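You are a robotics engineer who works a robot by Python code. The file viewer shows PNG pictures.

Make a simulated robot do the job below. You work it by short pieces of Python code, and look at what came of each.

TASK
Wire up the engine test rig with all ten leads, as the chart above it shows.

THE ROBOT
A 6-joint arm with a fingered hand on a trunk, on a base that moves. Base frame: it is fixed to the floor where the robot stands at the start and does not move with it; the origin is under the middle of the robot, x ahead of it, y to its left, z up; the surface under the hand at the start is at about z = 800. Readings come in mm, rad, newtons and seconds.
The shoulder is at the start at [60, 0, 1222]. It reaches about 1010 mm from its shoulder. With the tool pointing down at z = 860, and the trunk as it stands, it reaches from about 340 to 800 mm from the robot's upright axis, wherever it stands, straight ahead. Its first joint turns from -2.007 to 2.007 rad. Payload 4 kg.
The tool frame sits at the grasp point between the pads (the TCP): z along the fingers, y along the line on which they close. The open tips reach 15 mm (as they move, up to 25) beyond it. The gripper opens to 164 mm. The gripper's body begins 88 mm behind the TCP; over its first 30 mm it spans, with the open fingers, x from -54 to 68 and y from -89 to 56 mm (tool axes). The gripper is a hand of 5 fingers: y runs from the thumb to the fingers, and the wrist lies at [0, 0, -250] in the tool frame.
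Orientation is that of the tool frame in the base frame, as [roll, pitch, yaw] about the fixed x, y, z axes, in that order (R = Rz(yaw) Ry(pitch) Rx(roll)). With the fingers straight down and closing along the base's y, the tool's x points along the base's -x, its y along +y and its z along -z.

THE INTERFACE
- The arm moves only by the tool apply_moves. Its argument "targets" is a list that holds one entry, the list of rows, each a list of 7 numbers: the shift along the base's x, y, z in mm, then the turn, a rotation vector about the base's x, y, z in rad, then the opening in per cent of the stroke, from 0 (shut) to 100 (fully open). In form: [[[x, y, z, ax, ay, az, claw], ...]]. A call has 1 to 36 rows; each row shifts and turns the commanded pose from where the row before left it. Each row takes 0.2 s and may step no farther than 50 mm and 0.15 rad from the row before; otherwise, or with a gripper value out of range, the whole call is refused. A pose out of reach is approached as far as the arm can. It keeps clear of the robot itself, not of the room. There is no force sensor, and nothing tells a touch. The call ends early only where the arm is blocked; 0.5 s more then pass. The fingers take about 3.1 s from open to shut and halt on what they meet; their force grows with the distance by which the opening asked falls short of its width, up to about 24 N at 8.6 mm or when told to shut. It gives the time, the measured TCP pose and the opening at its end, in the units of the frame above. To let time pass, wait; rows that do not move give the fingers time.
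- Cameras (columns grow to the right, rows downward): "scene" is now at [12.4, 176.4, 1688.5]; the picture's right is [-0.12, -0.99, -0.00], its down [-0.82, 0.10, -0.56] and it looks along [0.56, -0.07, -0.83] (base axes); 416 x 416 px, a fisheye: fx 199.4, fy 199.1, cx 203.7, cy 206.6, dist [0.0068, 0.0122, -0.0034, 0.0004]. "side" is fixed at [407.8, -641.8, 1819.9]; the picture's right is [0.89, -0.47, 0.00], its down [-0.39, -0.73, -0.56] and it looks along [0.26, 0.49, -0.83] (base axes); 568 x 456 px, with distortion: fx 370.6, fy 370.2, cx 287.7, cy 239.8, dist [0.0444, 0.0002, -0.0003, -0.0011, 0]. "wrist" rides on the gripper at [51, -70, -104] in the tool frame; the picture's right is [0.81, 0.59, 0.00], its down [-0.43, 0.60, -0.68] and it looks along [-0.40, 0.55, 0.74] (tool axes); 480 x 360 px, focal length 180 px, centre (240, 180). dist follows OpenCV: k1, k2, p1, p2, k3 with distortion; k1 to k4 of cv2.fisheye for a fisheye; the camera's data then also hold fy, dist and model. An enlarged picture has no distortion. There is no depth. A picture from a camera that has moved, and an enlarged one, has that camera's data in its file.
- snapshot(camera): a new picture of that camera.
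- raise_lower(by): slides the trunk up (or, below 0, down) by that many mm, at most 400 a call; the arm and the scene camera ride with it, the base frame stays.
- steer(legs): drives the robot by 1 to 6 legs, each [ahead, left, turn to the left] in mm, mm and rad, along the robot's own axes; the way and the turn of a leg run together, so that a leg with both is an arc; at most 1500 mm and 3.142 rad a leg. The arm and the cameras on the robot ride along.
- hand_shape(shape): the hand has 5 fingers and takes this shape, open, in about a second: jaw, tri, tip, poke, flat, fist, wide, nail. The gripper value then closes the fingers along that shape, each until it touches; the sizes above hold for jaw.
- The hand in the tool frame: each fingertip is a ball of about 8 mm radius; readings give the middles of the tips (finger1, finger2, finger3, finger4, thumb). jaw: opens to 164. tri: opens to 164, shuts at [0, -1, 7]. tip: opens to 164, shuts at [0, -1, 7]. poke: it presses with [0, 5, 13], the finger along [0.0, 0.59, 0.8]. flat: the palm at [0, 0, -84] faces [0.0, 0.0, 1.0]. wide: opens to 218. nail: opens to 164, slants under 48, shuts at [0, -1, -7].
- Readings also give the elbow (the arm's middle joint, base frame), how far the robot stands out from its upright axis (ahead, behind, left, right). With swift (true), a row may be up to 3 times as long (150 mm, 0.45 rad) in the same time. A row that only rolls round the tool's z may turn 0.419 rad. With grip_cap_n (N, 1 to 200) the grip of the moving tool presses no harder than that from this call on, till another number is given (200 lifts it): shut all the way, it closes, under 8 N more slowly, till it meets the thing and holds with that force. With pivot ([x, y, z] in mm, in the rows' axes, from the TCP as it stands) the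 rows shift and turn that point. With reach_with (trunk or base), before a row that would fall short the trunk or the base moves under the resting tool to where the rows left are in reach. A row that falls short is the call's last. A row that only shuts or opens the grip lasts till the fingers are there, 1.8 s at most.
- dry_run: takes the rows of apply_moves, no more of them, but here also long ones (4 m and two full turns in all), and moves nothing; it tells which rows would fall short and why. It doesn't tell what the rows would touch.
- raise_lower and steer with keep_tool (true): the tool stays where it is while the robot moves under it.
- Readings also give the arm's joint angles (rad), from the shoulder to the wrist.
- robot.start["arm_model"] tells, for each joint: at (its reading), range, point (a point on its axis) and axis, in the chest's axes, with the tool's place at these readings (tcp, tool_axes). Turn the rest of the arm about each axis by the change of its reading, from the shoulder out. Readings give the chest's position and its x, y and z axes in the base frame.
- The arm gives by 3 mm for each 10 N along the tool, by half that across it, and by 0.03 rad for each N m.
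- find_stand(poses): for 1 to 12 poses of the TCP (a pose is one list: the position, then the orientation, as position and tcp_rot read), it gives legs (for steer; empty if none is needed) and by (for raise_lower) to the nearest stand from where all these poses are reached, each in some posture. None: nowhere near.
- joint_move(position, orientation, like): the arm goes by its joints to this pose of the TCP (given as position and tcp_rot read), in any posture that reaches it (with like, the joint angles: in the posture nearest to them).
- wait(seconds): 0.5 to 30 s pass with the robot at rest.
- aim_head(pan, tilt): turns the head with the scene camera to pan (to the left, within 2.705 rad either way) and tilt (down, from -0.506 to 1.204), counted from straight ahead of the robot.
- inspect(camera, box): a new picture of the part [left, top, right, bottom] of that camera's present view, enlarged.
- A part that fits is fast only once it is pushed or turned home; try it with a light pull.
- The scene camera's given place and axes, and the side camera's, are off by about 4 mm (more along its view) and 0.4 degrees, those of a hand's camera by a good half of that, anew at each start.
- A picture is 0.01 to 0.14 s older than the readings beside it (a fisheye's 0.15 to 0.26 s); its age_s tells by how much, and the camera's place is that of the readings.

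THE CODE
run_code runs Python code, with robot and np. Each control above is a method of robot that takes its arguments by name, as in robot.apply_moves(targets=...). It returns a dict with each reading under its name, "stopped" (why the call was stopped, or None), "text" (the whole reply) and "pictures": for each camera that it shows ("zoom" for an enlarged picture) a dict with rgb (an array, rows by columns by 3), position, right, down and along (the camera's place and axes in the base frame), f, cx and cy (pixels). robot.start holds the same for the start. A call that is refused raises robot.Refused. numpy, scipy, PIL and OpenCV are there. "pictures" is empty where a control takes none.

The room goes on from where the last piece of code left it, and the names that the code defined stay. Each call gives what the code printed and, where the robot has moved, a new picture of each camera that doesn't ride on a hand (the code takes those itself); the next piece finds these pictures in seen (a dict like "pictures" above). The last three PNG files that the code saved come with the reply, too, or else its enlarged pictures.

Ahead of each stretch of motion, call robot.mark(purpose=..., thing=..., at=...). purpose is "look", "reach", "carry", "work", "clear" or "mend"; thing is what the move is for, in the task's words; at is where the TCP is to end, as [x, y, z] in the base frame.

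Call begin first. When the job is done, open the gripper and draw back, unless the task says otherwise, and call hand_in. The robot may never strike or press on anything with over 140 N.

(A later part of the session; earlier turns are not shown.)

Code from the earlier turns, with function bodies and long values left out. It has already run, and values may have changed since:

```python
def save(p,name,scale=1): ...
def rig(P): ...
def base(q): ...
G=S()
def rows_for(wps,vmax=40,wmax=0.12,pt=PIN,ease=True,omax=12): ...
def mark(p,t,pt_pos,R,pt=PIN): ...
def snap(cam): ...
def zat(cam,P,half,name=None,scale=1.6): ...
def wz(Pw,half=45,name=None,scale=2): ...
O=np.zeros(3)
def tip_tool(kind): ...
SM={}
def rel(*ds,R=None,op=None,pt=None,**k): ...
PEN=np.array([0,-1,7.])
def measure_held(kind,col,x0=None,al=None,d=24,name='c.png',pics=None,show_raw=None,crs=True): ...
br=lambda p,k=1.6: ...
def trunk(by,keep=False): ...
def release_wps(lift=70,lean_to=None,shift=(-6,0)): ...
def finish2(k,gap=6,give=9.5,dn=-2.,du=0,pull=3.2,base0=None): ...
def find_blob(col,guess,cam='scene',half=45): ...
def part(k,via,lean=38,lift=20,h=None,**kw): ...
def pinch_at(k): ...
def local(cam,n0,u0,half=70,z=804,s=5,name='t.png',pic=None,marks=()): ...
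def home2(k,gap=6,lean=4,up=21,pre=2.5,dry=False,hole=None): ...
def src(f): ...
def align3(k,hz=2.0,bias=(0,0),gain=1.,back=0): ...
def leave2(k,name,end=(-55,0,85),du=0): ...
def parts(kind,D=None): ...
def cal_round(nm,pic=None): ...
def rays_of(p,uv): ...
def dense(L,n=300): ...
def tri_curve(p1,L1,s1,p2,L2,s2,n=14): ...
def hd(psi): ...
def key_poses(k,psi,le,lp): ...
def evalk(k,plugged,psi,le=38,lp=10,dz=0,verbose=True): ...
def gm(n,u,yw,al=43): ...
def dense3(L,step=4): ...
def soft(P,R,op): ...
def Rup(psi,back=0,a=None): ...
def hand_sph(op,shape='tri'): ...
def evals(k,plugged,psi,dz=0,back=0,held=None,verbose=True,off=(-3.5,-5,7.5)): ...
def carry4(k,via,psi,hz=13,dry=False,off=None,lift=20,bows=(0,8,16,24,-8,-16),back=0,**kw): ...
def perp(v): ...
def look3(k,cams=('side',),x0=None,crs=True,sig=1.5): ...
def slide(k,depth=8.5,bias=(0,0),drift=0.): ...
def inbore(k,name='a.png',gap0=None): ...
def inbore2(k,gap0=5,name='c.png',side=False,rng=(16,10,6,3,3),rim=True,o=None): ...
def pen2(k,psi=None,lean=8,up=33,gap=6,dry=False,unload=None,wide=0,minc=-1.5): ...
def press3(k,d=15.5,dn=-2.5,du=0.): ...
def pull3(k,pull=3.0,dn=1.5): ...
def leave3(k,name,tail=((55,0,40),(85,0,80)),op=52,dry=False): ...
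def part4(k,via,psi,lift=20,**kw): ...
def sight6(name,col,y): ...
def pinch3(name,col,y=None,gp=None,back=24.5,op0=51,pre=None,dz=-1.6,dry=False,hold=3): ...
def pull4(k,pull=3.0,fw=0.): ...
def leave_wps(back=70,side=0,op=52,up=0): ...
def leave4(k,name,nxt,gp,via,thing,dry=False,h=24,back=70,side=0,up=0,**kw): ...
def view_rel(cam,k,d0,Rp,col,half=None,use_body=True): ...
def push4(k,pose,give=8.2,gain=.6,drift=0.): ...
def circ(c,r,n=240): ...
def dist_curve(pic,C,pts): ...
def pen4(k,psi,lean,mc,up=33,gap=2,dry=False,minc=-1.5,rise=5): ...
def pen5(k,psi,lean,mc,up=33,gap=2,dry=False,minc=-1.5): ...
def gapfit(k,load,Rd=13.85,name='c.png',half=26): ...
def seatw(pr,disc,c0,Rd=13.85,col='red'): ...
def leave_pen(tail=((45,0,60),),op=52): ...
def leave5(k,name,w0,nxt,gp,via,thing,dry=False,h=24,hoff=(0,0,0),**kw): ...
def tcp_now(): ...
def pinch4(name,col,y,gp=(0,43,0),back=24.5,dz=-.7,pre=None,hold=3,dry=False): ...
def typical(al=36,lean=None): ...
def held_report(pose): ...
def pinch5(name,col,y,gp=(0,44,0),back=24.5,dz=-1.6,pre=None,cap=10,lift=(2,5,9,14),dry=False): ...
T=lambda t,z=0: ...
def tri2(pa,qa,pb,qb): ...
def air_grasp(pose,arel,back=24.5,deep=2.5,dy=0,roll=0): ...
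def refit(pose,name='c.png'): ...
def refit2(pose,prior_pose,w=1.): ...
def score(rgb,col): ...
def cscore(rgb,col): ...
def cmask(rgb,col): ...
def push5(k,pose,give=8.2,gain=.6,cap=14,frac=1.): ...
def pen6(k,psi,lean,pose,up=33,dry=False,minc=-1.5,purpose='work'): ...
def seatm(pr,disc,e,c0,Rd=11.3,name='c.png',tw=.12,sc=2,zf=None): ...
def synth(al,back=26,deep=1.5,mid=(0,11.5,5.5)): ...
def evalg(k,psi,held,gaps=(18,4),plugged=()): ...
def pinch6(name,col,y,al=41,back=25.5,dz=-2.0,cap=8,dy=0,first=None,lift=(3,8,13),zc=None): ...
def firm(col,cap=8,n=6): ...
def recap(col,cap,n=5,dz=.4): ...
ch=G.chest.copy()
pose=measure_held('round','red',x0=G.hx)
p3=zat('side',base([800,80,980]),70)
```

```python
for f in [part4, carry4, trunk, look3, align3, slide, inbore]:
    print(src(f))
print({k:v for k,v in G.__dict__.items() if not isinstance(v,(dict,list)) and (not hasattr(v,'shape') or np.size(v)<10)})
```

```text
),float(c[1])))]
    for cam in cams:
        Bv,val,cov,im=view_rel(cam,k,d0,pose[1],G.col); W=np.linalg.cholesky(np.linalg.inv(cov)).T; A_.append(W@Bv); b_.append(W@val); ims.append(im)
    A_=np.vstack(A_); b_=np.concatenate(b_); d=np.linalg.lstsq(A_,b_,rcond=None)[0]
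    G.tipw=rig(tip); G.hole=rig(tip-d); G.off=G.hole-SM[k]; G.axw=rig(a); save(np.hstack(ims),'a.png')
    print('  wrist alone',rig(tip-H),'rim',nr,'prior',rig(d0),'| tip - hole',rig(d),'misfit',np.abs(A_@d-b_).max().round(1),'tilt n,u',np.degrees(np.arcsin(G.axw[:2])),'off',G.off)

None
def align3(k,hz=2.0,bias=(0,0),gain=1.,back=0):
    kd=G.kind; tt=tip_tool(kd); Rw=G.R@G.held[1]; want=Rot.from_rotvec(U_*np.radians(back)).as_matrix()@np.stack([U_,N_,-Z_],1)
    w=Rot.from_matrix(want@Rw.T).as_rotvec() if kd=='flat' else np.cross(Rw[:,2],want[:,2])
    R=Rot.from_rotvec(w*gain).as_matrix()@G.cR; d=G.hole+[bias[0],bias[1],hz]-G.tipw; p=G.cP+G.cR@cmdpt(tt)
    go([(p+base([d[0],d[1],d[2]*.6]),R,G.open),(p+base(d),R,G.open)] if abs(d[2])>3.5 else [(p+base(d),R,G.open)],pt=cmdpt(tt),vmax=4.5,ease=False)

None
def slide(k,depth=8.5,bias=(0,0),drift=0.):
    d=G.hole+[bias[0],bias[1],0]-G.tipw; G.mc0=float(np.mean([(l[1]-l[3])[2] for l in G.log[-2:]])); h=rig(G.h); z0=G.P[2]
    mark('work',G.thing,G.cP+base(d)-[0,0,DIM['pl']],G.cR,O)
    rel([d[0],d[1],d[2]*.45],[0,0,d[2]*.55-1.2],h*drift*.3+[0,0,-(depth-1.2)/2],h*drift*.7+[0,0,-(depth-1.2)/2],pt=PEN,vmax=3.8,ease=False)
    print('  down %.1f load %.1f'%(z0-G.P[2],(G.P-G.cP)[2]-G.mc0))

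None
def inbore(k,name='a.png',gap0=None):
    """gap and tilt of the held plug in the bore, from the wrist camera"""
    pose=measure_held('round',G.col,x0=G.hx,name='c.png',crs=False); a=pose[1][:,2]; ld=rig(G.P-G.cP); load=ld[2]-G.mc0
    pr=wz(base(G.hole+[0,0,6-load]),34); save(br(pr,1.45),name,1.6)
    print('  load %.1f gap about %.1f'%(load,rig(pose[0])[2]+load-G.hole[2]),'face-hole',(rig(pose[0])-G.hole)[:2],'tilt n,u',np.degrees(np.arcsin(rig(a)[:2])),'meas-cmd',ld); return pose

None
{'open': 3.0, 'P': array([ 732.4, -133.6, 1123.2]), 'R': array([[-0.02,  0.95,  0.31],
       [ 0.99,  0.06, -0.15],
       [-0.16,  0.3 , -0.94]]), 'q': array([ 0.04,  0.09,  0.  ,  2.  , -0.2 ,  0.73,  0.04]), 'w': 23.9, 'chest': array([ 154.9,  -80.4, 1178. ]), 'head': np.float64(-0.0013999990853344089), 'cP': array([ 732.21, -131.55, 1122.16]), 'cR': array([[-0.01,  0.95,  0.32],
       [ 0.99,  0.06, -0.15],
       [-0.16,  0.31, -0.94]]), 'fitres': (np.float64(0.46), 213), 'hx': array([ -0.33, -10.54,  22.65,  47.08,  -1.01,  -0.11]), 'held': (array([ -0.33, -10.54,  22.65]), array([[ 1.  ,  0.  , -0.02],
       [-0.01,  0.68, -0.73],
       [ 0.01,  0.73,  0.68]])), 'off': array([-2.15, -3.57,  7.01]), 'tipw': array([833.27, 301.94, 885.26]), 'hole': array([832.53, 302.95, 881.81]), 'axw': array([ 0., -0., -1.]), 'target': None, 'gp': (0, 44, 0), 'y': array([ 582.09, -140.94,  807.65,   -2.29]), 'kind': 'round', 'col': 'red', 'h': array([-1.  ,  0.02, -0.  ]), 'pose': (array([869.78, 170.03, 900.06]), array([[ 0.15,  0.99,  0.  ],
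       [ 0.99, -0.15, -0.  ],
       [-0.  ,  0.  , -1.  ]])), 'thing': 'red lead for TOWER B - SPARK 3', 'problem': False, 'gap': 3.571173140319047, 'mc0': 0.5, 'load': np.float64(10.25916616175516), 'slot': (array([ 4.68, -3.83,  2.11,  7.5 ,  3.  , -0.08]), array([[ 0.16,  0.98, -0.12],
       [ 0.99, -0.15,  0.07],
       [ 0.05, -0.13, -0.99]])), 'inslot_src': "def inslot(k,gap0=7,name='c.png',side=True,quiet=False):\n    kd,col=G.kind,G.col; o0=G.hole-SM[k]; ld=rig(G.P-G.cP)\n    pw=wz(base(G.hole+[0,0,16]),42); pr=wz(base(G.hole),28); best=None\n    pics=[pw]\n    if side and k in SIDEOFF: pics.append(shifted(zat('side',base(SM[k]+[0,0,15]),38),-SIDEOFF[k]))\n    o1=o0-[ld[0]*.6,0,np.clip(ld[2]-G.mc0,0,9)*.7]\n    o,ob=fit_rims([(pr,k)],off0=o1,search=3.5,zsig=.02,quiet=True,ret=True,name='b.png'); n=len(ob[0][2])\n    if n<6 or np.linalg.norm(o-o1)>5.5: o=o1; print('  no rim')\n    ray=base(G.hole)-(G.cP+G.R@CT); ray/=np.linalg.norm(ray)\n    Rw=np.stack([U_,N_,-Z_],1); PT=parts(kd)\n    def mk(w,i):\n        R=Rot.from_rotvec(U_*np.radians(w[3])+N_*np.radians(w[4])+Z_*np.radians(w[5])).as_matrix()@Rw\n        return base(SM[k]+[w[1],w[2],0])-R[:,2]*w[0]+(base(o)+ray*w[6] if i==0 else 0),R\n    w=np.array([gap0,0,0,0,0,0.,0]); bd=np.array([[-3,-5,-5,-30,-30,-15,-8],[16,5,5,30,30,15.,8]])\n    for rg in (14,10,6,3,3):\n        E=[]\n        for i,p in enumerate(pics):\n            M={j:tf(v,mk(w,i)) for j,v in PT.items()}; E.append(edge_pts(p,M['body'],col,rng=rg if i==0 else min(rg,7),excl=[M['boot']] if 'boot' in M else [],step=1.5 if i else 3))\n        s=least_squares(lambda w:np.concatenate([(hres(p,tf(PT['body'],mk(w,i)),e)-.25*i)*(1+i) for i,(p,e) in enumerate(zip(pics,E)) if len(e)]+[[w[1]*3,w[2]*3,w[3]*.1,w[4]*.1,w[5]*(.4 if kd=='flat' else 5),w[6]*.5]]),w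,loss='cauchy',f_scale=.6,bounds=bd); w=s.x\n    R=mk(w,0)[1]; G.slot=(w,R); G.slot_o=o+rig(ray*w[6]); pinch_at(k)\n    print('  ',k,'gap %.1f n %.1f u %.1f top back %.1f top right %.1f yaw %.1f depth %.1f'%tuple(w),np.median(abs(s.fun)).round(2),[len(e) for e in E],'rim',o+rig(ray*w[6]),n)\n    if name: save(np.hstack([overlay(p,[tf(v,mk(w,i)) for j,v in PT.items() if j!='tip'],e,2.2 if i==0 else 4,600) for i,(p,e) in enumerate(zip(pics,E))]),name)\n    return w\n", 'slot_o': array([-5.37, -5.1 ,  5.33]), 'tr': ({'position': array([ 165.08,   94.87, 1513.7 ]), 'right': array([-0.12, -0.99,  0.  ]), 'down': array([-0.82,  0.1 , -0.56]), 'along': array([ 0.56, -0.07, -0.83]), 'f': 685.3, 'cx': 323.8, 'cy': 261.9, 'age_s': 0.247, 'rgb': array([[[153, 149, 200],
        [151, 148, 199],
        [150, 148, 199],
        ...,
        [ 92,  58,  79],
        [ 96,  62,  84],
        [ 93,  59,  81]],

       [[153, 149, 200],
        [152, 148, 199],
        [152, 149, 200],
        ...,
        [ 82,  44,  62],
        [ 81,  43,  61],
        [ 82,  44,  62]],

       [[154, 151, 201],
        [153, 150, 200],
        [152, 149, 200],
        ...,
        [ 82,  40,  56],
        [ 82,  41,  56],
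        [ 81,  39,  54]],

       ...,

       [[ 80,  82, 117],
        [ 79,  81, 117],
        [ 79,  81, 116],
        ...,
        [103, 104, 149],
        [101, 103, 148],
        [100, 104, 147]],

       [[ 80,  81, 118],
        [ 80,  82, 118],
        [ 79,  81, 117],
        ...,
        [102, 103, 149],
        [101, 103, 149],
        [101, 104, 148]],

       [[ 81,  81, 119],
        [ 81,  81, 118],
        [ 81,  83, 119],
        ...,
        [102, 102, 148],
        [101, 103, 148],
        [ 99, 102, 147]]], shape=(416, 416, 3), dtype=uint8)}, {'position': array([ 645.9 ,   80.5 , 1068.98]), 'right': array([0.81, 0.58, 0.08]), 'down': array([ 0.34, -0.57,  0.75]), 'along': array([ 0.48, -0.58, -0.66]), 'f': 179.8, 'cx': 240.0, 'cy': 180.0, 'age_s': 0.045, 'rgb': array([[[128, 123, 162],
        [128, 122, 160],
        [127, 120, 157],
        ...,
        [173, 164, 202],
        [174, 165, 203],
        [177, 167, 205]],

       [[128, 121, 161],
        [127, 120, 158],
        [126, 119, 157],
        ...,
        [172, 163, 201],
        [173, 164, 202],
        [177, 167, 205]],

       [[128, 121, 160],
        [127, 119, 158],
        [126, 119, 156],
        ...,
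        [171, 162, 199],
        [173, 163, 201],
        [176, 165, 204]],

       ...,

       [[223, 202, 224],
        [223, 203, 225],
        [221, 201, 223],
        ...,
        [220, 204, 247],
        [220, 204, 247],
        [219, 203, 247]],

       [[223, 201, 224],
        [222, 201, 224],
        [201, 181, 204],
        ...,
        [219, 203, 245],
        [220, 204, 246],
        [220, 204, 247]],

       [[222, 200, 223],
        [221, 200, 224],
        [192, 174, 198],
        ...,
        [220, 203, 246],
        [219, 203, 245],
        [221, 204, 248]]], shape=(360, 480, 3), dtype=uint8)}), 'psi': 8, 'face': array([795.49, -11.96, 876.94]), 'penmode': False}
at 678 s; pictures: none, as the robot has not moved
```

```python
pose=measure_held('round','red',x0=G.hx,name='c.png',crs=True); held_report(pose)
print('tip',rig(G.cP+G.cR@tip_tool('round')))
for dz in (0,-100,-140,-170,-200):
    print(dz); evals('S3',[],-5,dz=dz)
for psi in (-12,-8,-2,2): evals('S3',[],psi,dz=-170)
s=snap('side'); save(s['rgb'],'s.png',2)
s=snap('scene'); save(s['rgb'],'a.png',2)
```

```text
held: face [-0.3  -9.69 23.2 ] alpha,lean,roll [45.85 -0.59  0.32] | pinch behind face 26.9 off axis [ 0.36 -2.28  0.  ] (np.float64(0.37), 210)
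  face [ 742.43  -21.76 1097.47] tips in plug [array([ 13.3,  -2.2, -27.2]), array([-12.6,  -2.3, -26.6]), array([  0.2, -14.3, -19.3])]
tip [ 736.16  -25.13 1084.54]
0
S3 [] psi -5 ['th-bootI3 -3', 'f4-cover -1', 'f1-S2 -1', 'f1-cover 1'] margin 0.84 [-2.02  0.14  2.16] {}
-100
S3 [] psi -5 ['th-bootI3 -3', 'f4-cover -1', 'f1-S2 -1', 'f1-cover 1'] margin 0.94 [-0.91  0.17  1.04] {}
-140
S3 [] psi -5 ['th-bootI3 -3', 'f4-cover -1', 'f1-S2 -1', 'f1-cover 1'] margin 0.89 [-0.64  0.22  0.77] {}
-170
S3 [] psi -5 ['th-bootI3 -3', 'f4-cover -1', 'f1-S2 -1', 'f1-cover 1'] margin 0.85 [-0.51  0.27  0.64] {}
-200
S3 [] psi -5 ['th-bootI3 -3', 'f4-cover -1', 'f1-S2 -1', 'f1-cover 1'] margin 0.82 [-0.42  0.32  0.54] {}
S3 [] psi -12 ['f1-S2 -10', 'f4-cover -1', 'f1-cover 1', 'th-bootI3 5'] margin 0.87 [-0.75  0.36  0.98] {'th-b4': 3}
S3 [] psi -8 ['f1-S2 -6', 'f4-cover -1', 'th-bootI3 -0', 'f1-cover 1'] margin 0.85 [-0.64  0.3   0.81] {'th-b4': 5}
S3 [] psi -2 ['th-bootI3 -5', 'f4-cover -1', 'f1-cover 1', 'th-plugI3 3'] margin 0.85 [-0.34  0.24  0.43] {}
S3 [] psi 2 ['th-bootI3 -5', 'f4-cover -1', 'f1-cover 1', 'th-plugI3 3'] margin 0.84 [-0.06  0.22  0.09] {}
at 678 s; pictures: c.png, s.png, a.png
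```

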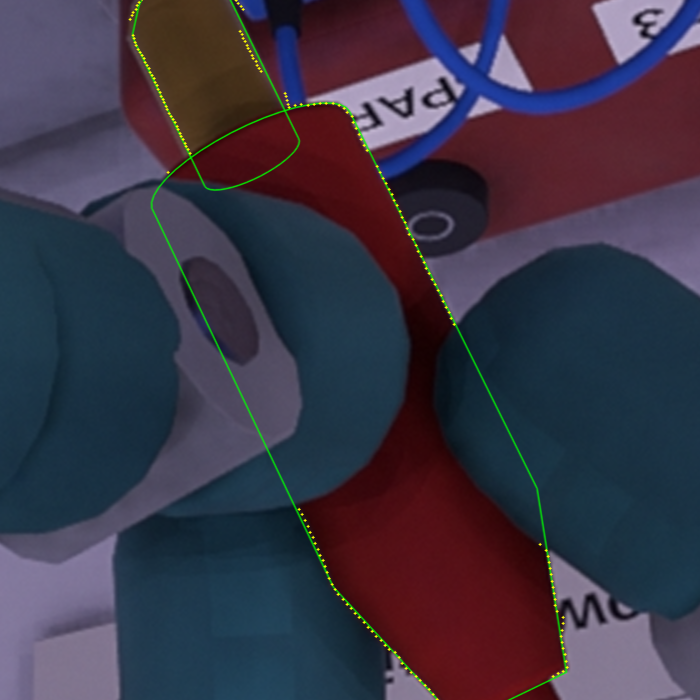

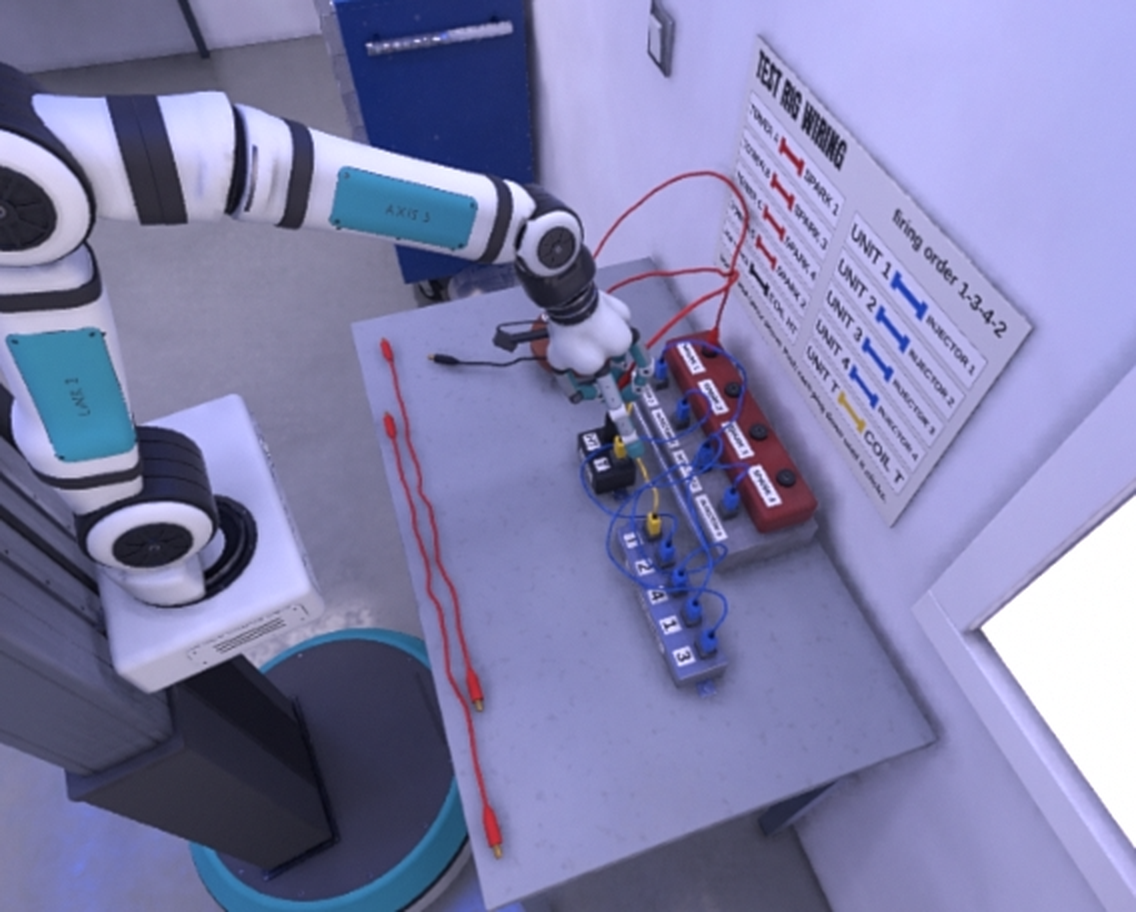

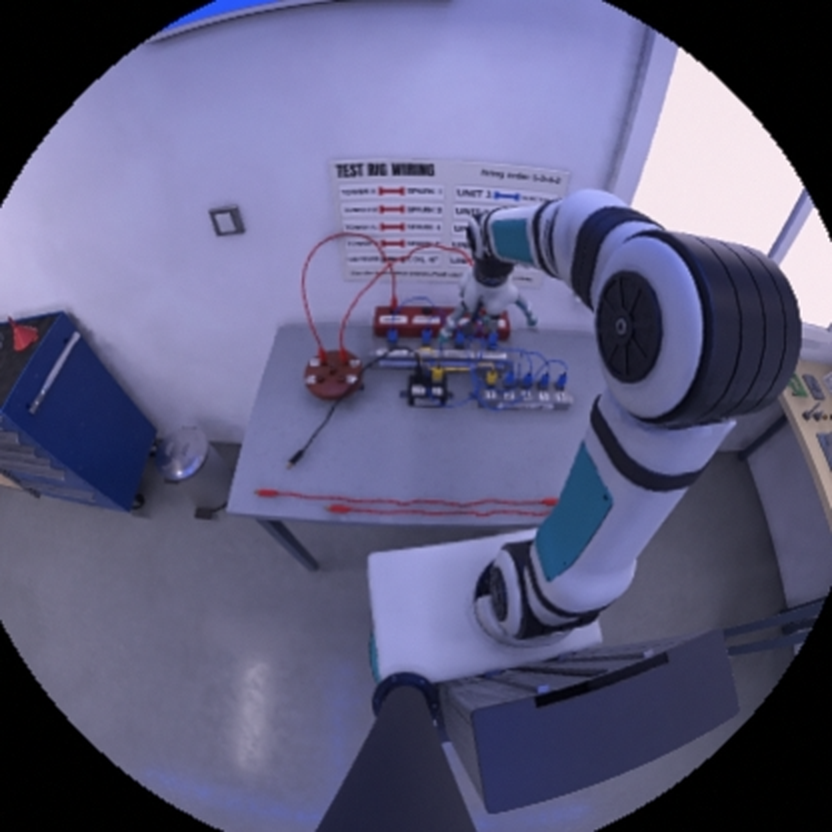

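```python
ps=carry4('S3',[((860,-12,1094),.6)],-4,hz=170+6,off=(-2.2,-3.5,6.9),lift=0,dry=True,wmax=.09)
print(len(ps), rig(ps[-1][0]))
print(np.round(G.qs,2) if G.qs is not None else None)
print(hd(-4), rig(hd(-4)))
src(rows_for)
```

```text
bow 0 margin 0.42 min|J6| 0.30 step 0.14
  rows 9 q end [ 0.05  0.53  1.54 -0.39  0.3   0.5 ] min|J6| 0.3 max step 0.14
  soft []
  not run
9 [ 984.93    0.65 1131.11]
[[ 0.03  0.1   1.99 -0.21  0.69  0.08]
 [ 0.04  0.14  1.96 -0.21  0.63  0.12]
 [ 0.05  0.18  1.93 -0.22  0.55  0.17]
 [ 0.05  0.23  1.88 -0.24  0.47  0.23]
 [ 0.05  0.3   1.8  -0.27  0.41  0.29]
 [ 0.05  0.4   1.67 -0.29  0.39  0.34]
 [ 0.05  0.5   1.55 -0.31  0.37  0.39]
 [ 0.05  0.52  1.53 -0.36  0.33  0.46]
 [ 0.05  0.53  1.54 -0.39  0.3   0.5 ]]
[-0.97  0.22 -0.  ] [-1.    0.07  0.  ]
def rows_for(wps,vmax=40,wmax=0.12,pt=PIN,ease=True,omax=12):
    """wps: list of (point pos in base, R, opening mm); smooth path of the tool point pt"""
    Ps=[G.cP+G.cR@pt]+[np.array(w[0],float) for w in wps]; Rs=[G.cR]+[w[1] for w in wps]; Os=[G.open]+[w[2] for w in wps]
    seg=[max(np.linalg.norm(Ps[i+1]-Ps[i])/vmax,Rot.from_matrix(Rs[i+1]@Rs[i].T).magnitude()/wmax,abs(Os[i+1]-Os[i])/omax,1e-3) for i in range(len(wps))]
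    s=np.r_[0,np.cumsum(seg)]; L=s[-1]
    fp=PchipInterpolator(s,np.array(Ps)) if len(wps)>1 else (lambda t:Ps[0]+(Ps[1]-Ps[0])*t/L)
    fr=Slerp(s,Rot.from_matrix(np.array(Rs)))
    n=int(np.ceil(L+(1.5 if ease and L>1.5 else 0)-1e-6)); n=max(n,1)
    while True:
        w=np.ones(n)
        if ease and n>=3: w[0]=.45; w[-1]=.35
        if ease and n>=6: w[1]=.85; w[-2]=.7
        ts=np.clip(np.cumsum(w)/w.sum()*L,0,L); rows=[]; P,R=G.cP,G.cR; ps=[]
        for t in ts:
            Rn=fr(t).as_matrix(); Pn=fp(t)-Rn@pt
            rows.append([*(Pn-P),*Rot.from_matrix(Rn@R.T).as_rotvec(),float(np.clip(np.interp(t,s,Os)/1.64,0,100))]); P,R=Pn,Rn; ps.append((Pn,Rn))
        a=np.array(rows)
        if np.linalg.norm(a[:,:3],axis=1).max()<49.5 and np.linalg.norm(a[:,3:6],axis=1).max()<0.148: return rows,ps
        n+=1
at 678 s; pictures: none, as the robot has not moved
```

```python
carry4('S3',[((860,-12,1098),.6)],-4,hz=170+13,off=(-2.2,-3.5,6.9),lift=0,wmax=.09)
pose=measure_held('round','red',x0=G.hx,name='c.png',crs=False); held_report(pose)
print('tip',rig(G.cP+G.cR@tip_tool('round')))
s=snap('wrist'); save(br(s,1.3),'a.png',2)
```

```text
bow 0 margin 0.42 min|J6| 0.31 step 0.14
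  rows 9 q end [ 0.05  0.52  1.54 -0.37  0.31  0.48] min|J6| 0.31 max step 0.14
  soft []
t 680.1 stopped None | tcp rig [ 984.28   -1.49 1139.6 ] meas-cmd [-0.66 -2.14  1.49] rot [-1.1  3.7  2.7] w 22.3 q [ 0.06  0.51  1.54 -0.35  0.31  0.46]
   tips [[88.7, -28.3, 4.9], [13.3, 8.2, 2.8], [-12.6, 7.8, 2.9], [-89.1, -29.0, 4.3], [0.2, -5.8, -0.5]]
  held: face [-0.57 -9.91 22.95] alpha,lean,roll [46.4  -1.46  0.17] | pinch behind face 26.8 off axis [ 0.23 -2.21 -0.  ] (np.float64(0.19), 232)
  face [ 994.37   -0.34 1114.97] tips in plug [array([ 13.2,  -2.1, -27.4]), array([-12.7,  -2.3, -26.3]), array([  0.2, -14.1, -19.2])]
tip [ 994.29   -0.56 1100.21]
at 680 s; pictures: scene, side, c.png, a.png
```

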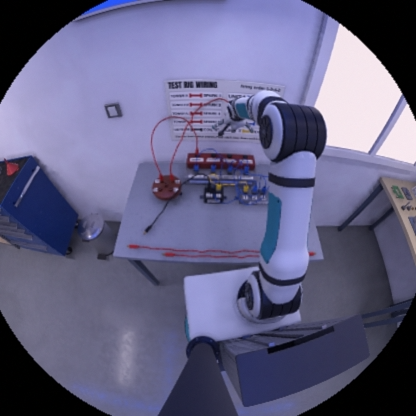

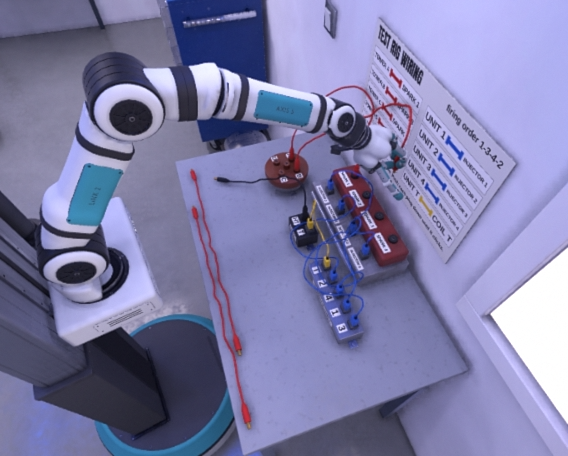

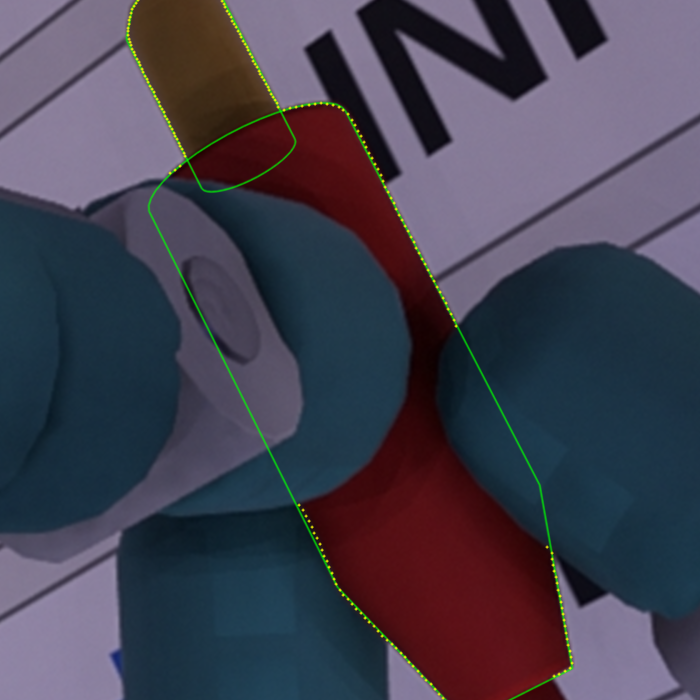

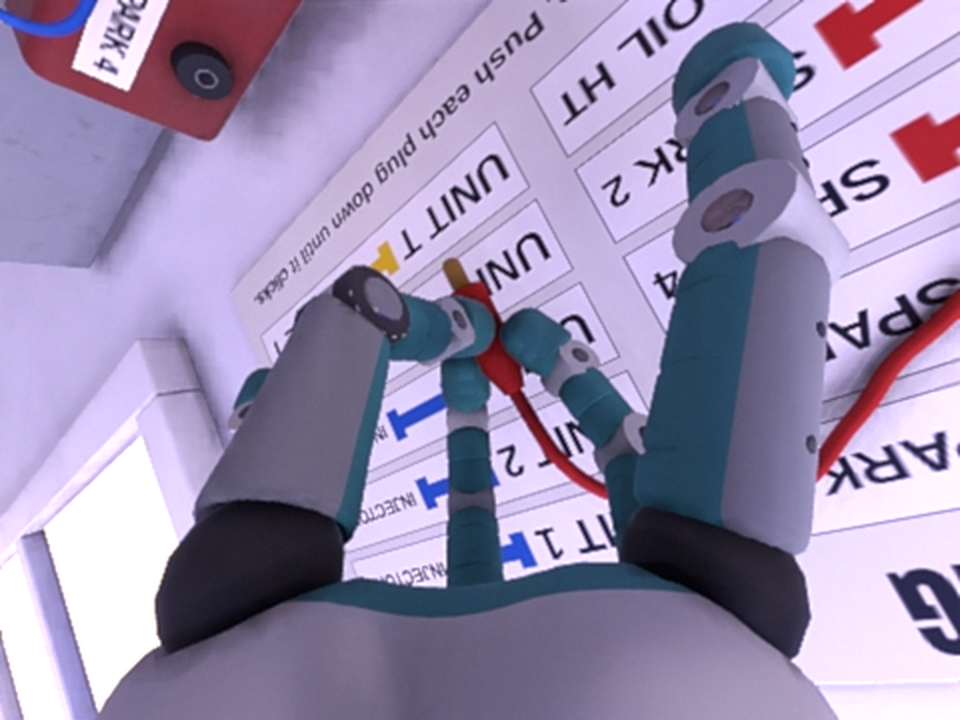

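```python
mark('carry',G.thing,base(SM['S3']+G.off),G.cR,tip_tool('round'))
trunk(-170)
look3('S3')
s=snap('wrist'); save(br(s,1.3),'w.png',2)
```

```text
t 682.7 stopped None | tcp rig [983.08  -1.57 970.  ] meas-cmd [-1.86 -2.23  1.89] rot [-1.1  3.7  2.7] w 24.1 q [ 0.06  0.51  1.54 -0.35  0.31  0.46]
   tips [[88.7, -28.3, 4.9], [13.3, 8.2, 2.8], [-12.6, 7.8, 2.9], [-89.1, -29.0, 4.3], [0.2, -6.6, -0.9]]
  chest [ 165.57  -53.84 1008.2 ]
  held: face [ -0.41 -10.39  22.33] alpha,lean,roll [47.39 -1.13 -0.12] | pinch behind face 26.7 off axis [ 0.23 -1.89  0.  ] (np.float64(0.1), 235)
   side moves it by [-0.1  -0.03] sigma [0.27 0.27] edges 44 17 rim 40
  wrist alone [-1.08 -0.31 13.53] rim 40 prior [-1.26 -0.23 13.63] | tip - hole [-1.34 -0.18 13.68] misfit 0.1 tilt n,u [-1.78 -0.5 ] off [-2.51 -3.48  6.3 ]
at 683 s; pictures: scene, side, c.png, a.png, w.png
```

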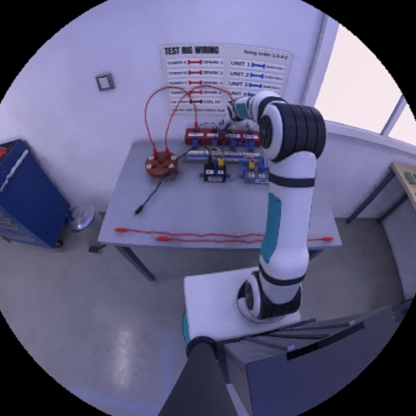

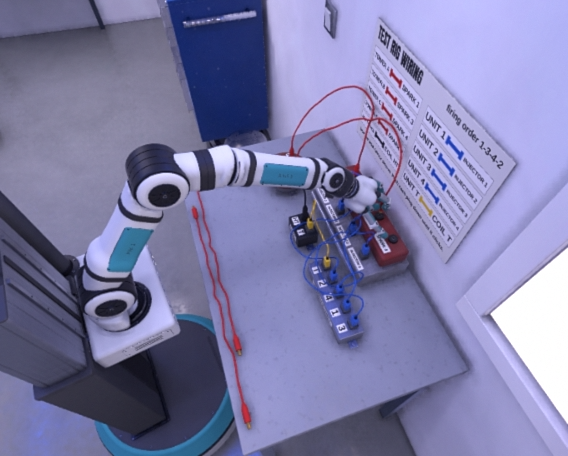

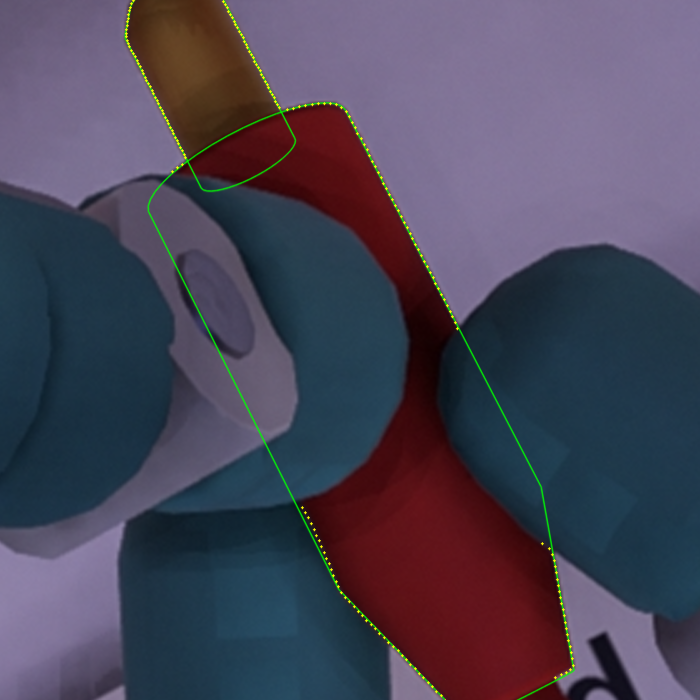

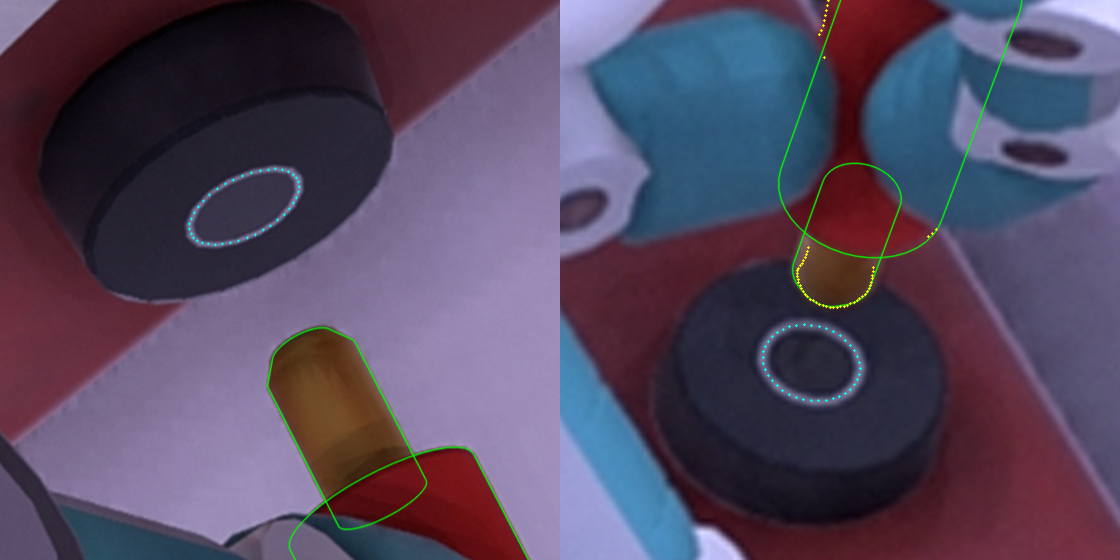

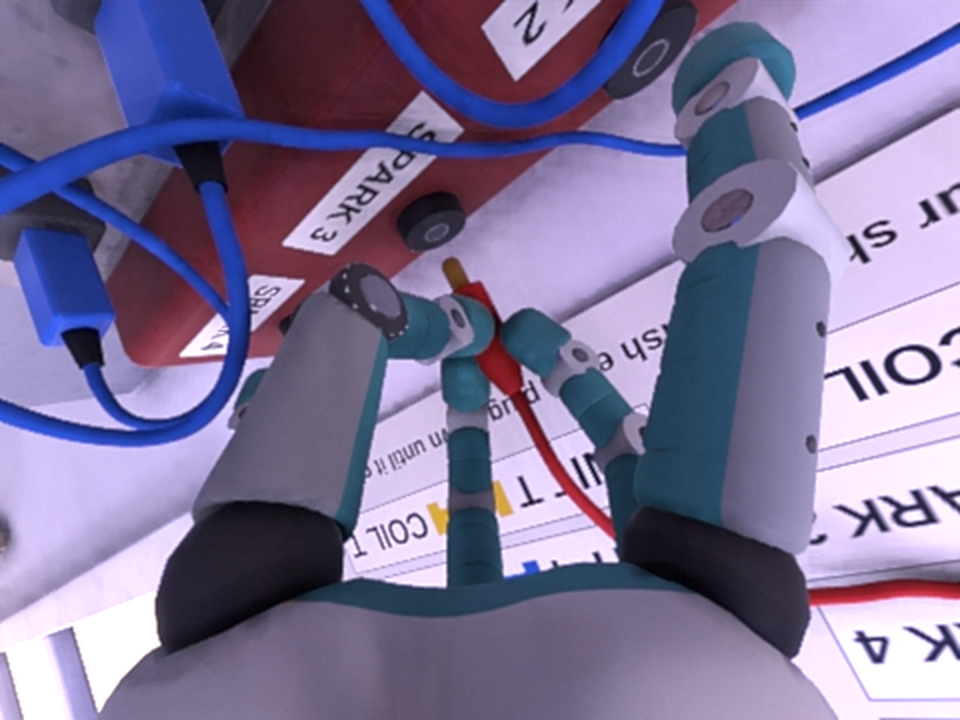

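```python
align3('S3',hz=3)
look3('S3',crs=False)
```

```text
t 683.8 stopped None | tcp rig [982.68  -1.64 957.7 ] meas-cmd [-2.42 -2.14  0.54] rot [-1.6  9.2  2.4] w 23.8 q [ 0.06  0.51  1.58 -0.42  0.25  0.53]
   tips [[88.7, -28.3, 4.9], [13.3, 8.2, 2.8], [-12.6, 7.8, 2.9], [-89.1, -29.0, 4.3], [0.2, -6.6, -0.9]]
  held: face [ -0.37 -10.45  22.23] alpha,lean,roll [47.58 -1.08  0.02] | pinch behind face 26.7 off axis [ 0.22 -1.86 -0.  ] (np.float64(0.08), 236)
   side moves it by [0.73 0.19] sigma [0.27 0.27] edges 43 20 rim 29
  wrist alone [-2.62  0.25  2.72] rim 31 prior [-1.52 -0.24  2.22] | tip - hole [-0.88 -0.6   1.87] misfit 0.5 tilt n,u [-0.5   0.04] off [-2.01 -2.84  7.4 ]
at 684 s; pictures: scene, side, c.png, a.png
```

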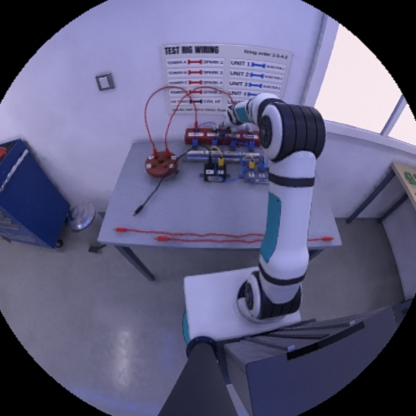

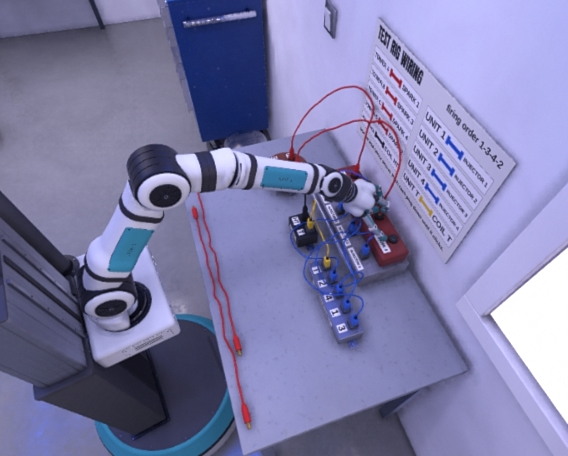

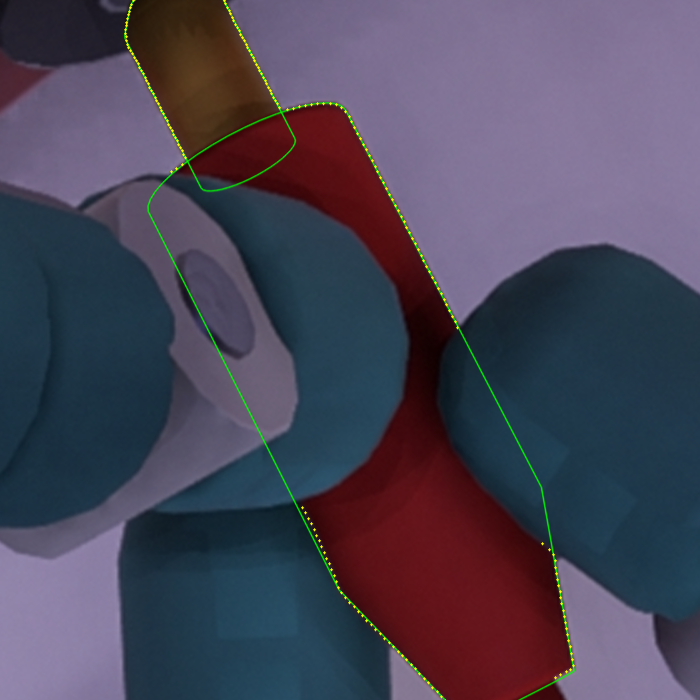

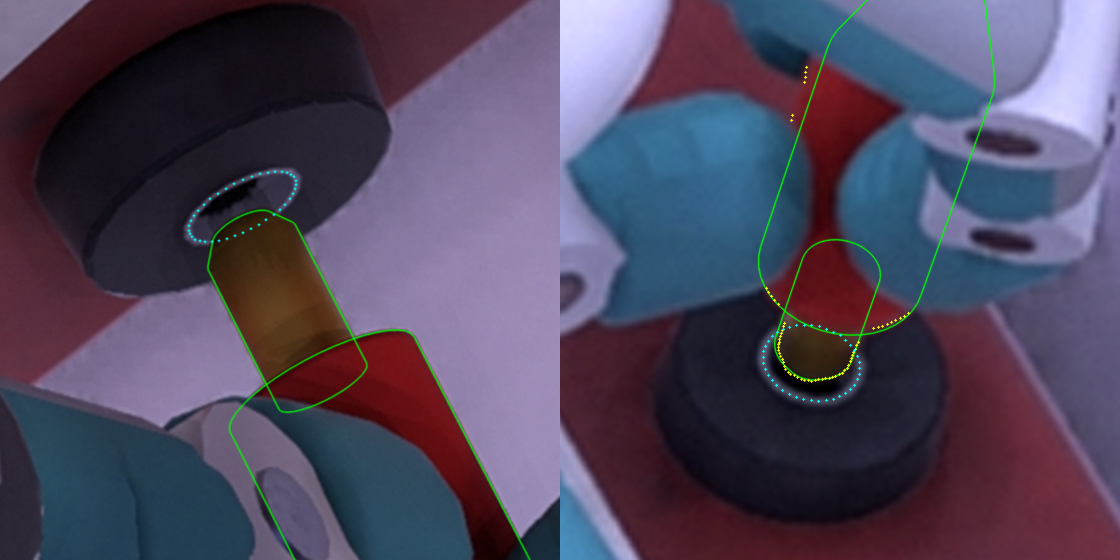

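```python
slide('S3',9,bias=(-.1,-.2),drift=.2)
pose=inbore('S3'); held_report(pose)
S=zat('side',base(SM['S3']+[0,0,14]),30); save(br(S,1.5),'s.png',1.3)
s=snap('wrist'); save(br(s,1.3),'w.png',2)
```

```text
t 684.8 stopped None | tcp rig [982.93  -1.29 955.  ] meas-cmd [-2.75 -2.21  8.71] rot [-0.4 -2.9  3.1] w 19.9 q [ 0.06  0.52  1.58 -0.46  0.23  0.57]
   tips [[88.7, -28.3, 4.9], [13.2, 7.4, 3.8], [-13.6, 8.1, 4.4], [-89.1, -29.0, 4.3], [-0.2, -4.3, -2.0]]
  down 2.7 load 92.5
  held: face [ 0.32 -8.97 22.7 ] alpha,lean,roll [46.53  0.82  0.05] | pinch behind face 24.9 off axis [-0.16 -2.    0.  ] (np.float64(0.23), 226)
  load 92.5 gap about 99.2 face-hole [1.5  0.42] tilt n,u [1.36 1.94] meas-cmd [-2.75 -2.21  8.71]
  face [996.49   0.98 924.4 ] tips in plug [array([ 13.2,  -2.5, -24.7]), array([-13.6,  -1.5, -25.2]), array([ -0.2, -14.7, -20.4])]
at 685 s; pictures: scene, side, a.png, s.png, w.png
```

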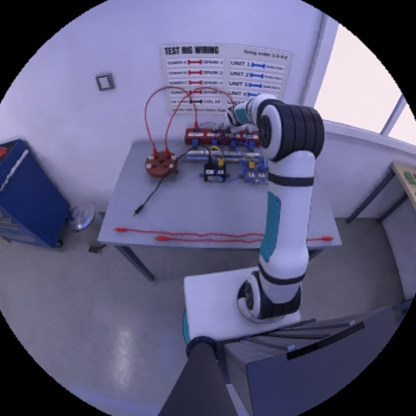

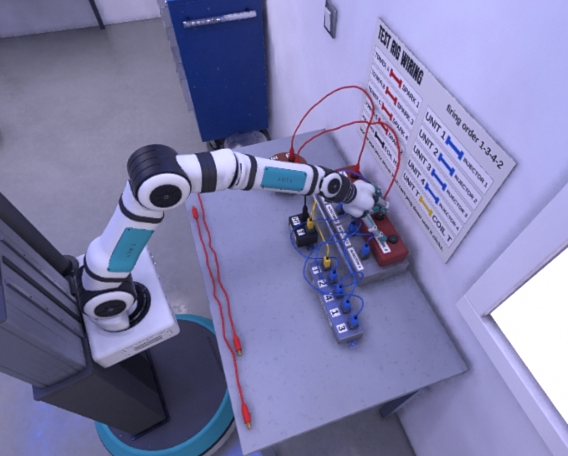

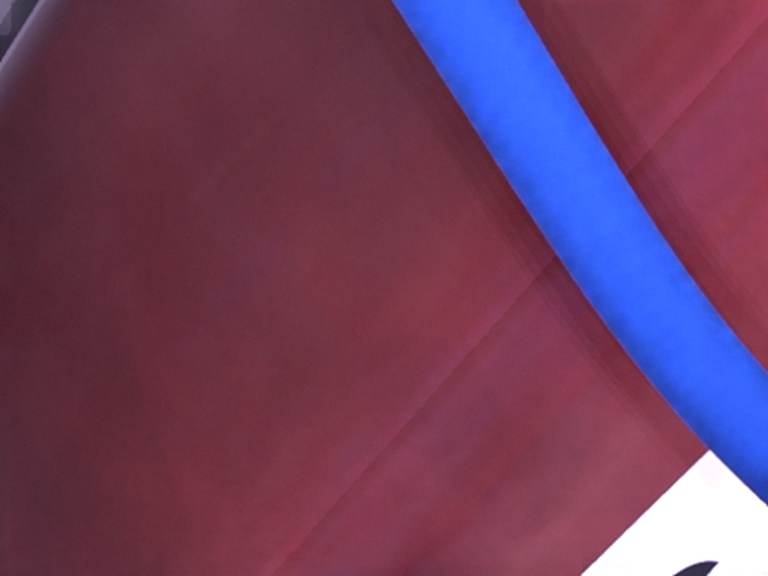

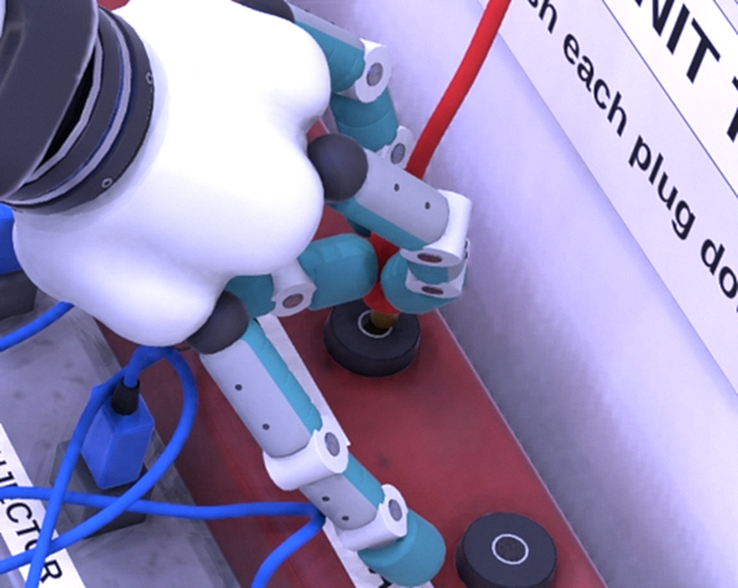

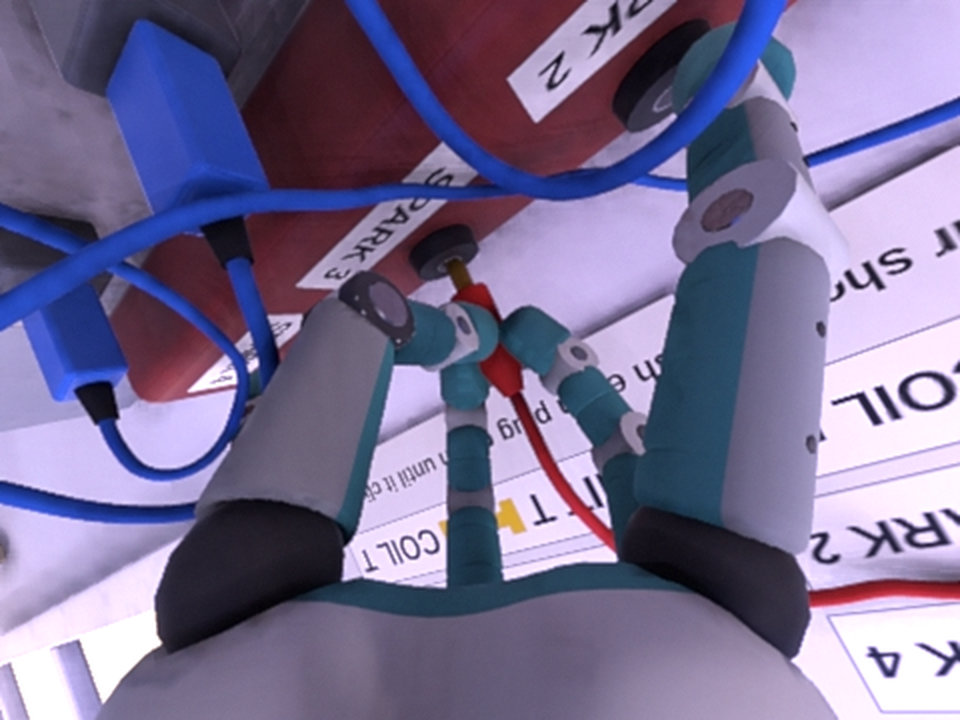

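```python
G.mc0=1.0
pose=inbore('S3')
S=zat('side',base(SM['S3']+[0,0,5]),14); save(br(S,1.7),'s.png',1.6)
pr=wz(base(G.hole+[0,0,0-7]),18); save(br(pr,1.7),'w.png',2)
```

```text
held: face [ 0.31 -8.95 22.71] alpha,lean,roll [46.53  0.82  0.05] | pinch behind face 24.9 off axis [-0.16 -2.02  0.  ] (np.float64(0.21), 228)
  load 7.7 gap about 14.4 face-hole [1.51 0.41] tilt n,u [1.36 1.94] meas-cmd [-2.75 -2.21  8.71]
at 685 s; pictures: a.png, s.png, w.png
```

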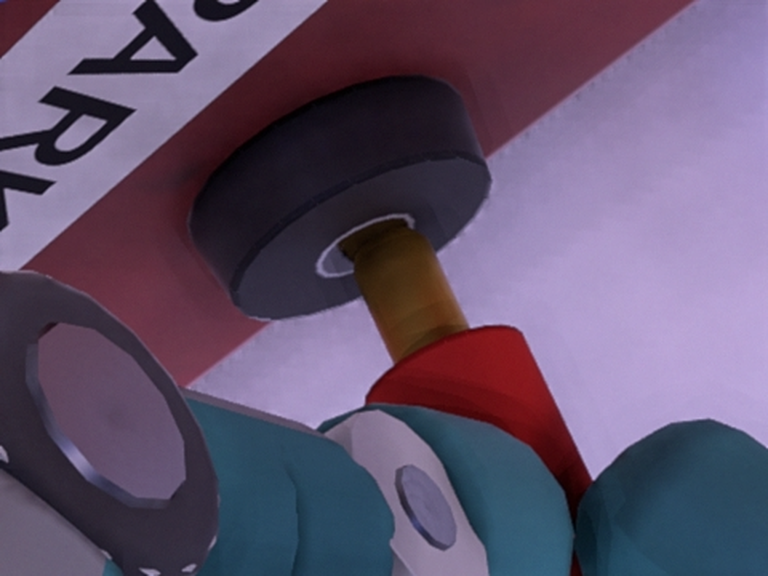

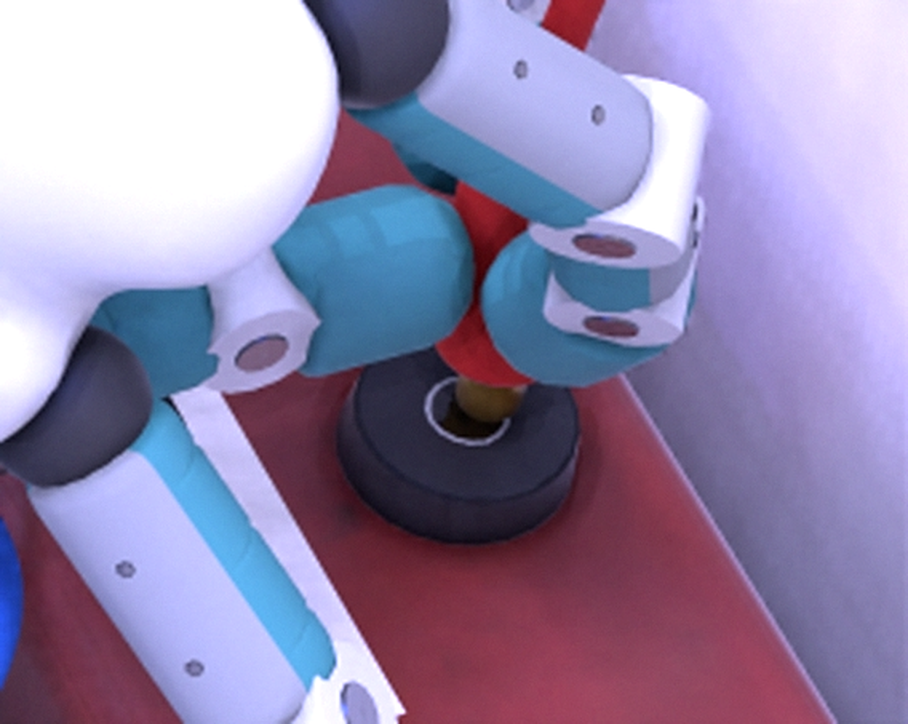

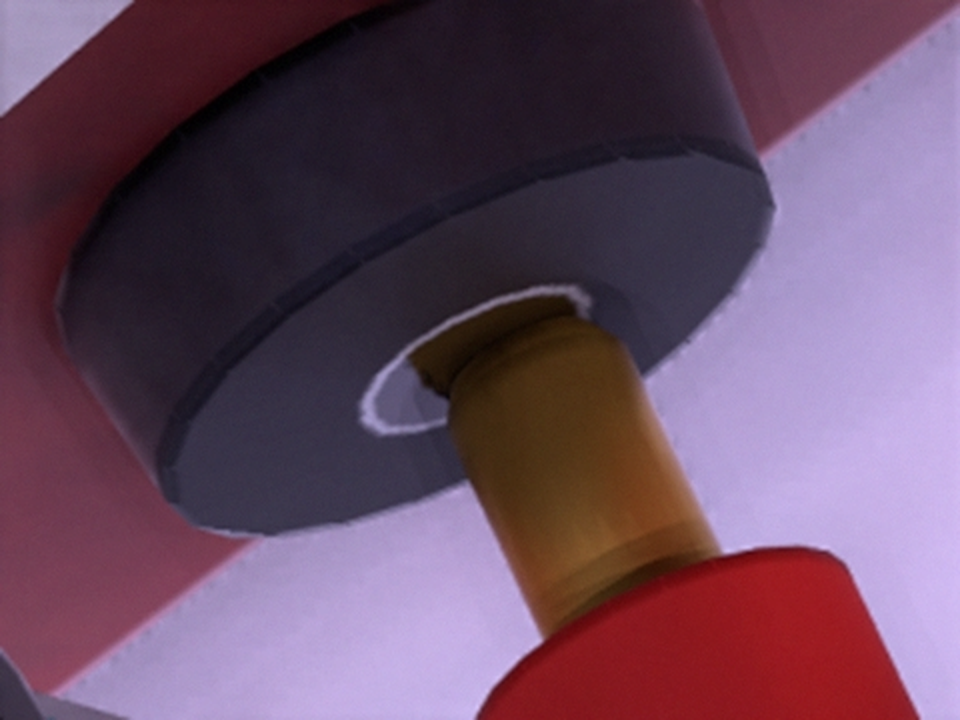

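```python
mark('mend',G.thing,G.cP+base([-1.6,-.7,9]),G.cR,O)
rel([0,0,5],[-1.6,-.7,4.2],pt=PEN,vmax=6,ease=False)
look3('S3',crs=False)
```

```text
t 685.5 stopped None | tcp rig [983.33  -0.62 957.3 ] meas-cmd [-0.75 -0.84  1.81] rot [-1.8  6.2  3.3] w 19.4 q [ 0.06  0.52  1.58 -0.43  0.25  0.55]
   tips [[88.7, -28.3, 4.9], [13.2, 7.4, 3.8], [-13.6, 6.8, 4.5], [-89.1, -29.0, 4.3], [0.1, -4.0, -0.1]]
  held: face [-0.14 -9.01 24.67] alpha,lean,roll [42.76 -0.31  0.32] | pinch behind face 26.0 off axis [-0.21 -2.1  -0.  ] (np.float64(0.1), 213)
   side moves it by [ 0.32 -0.37] sigma [0.27 0.29] edges 33 18 rim 27
  wrist alone [ 2.48  0.69 -0.29] rim 29 prior [ 2.69  0.6  -0.38] | tip - hole [ 3.05  0.56 -0.4 ] misfit 0.7 tilt n,u [4.53 0.48] off [-2.8  -4.11  7.48]
at 686 s; pictures: scene, side, c.png, a.png
```

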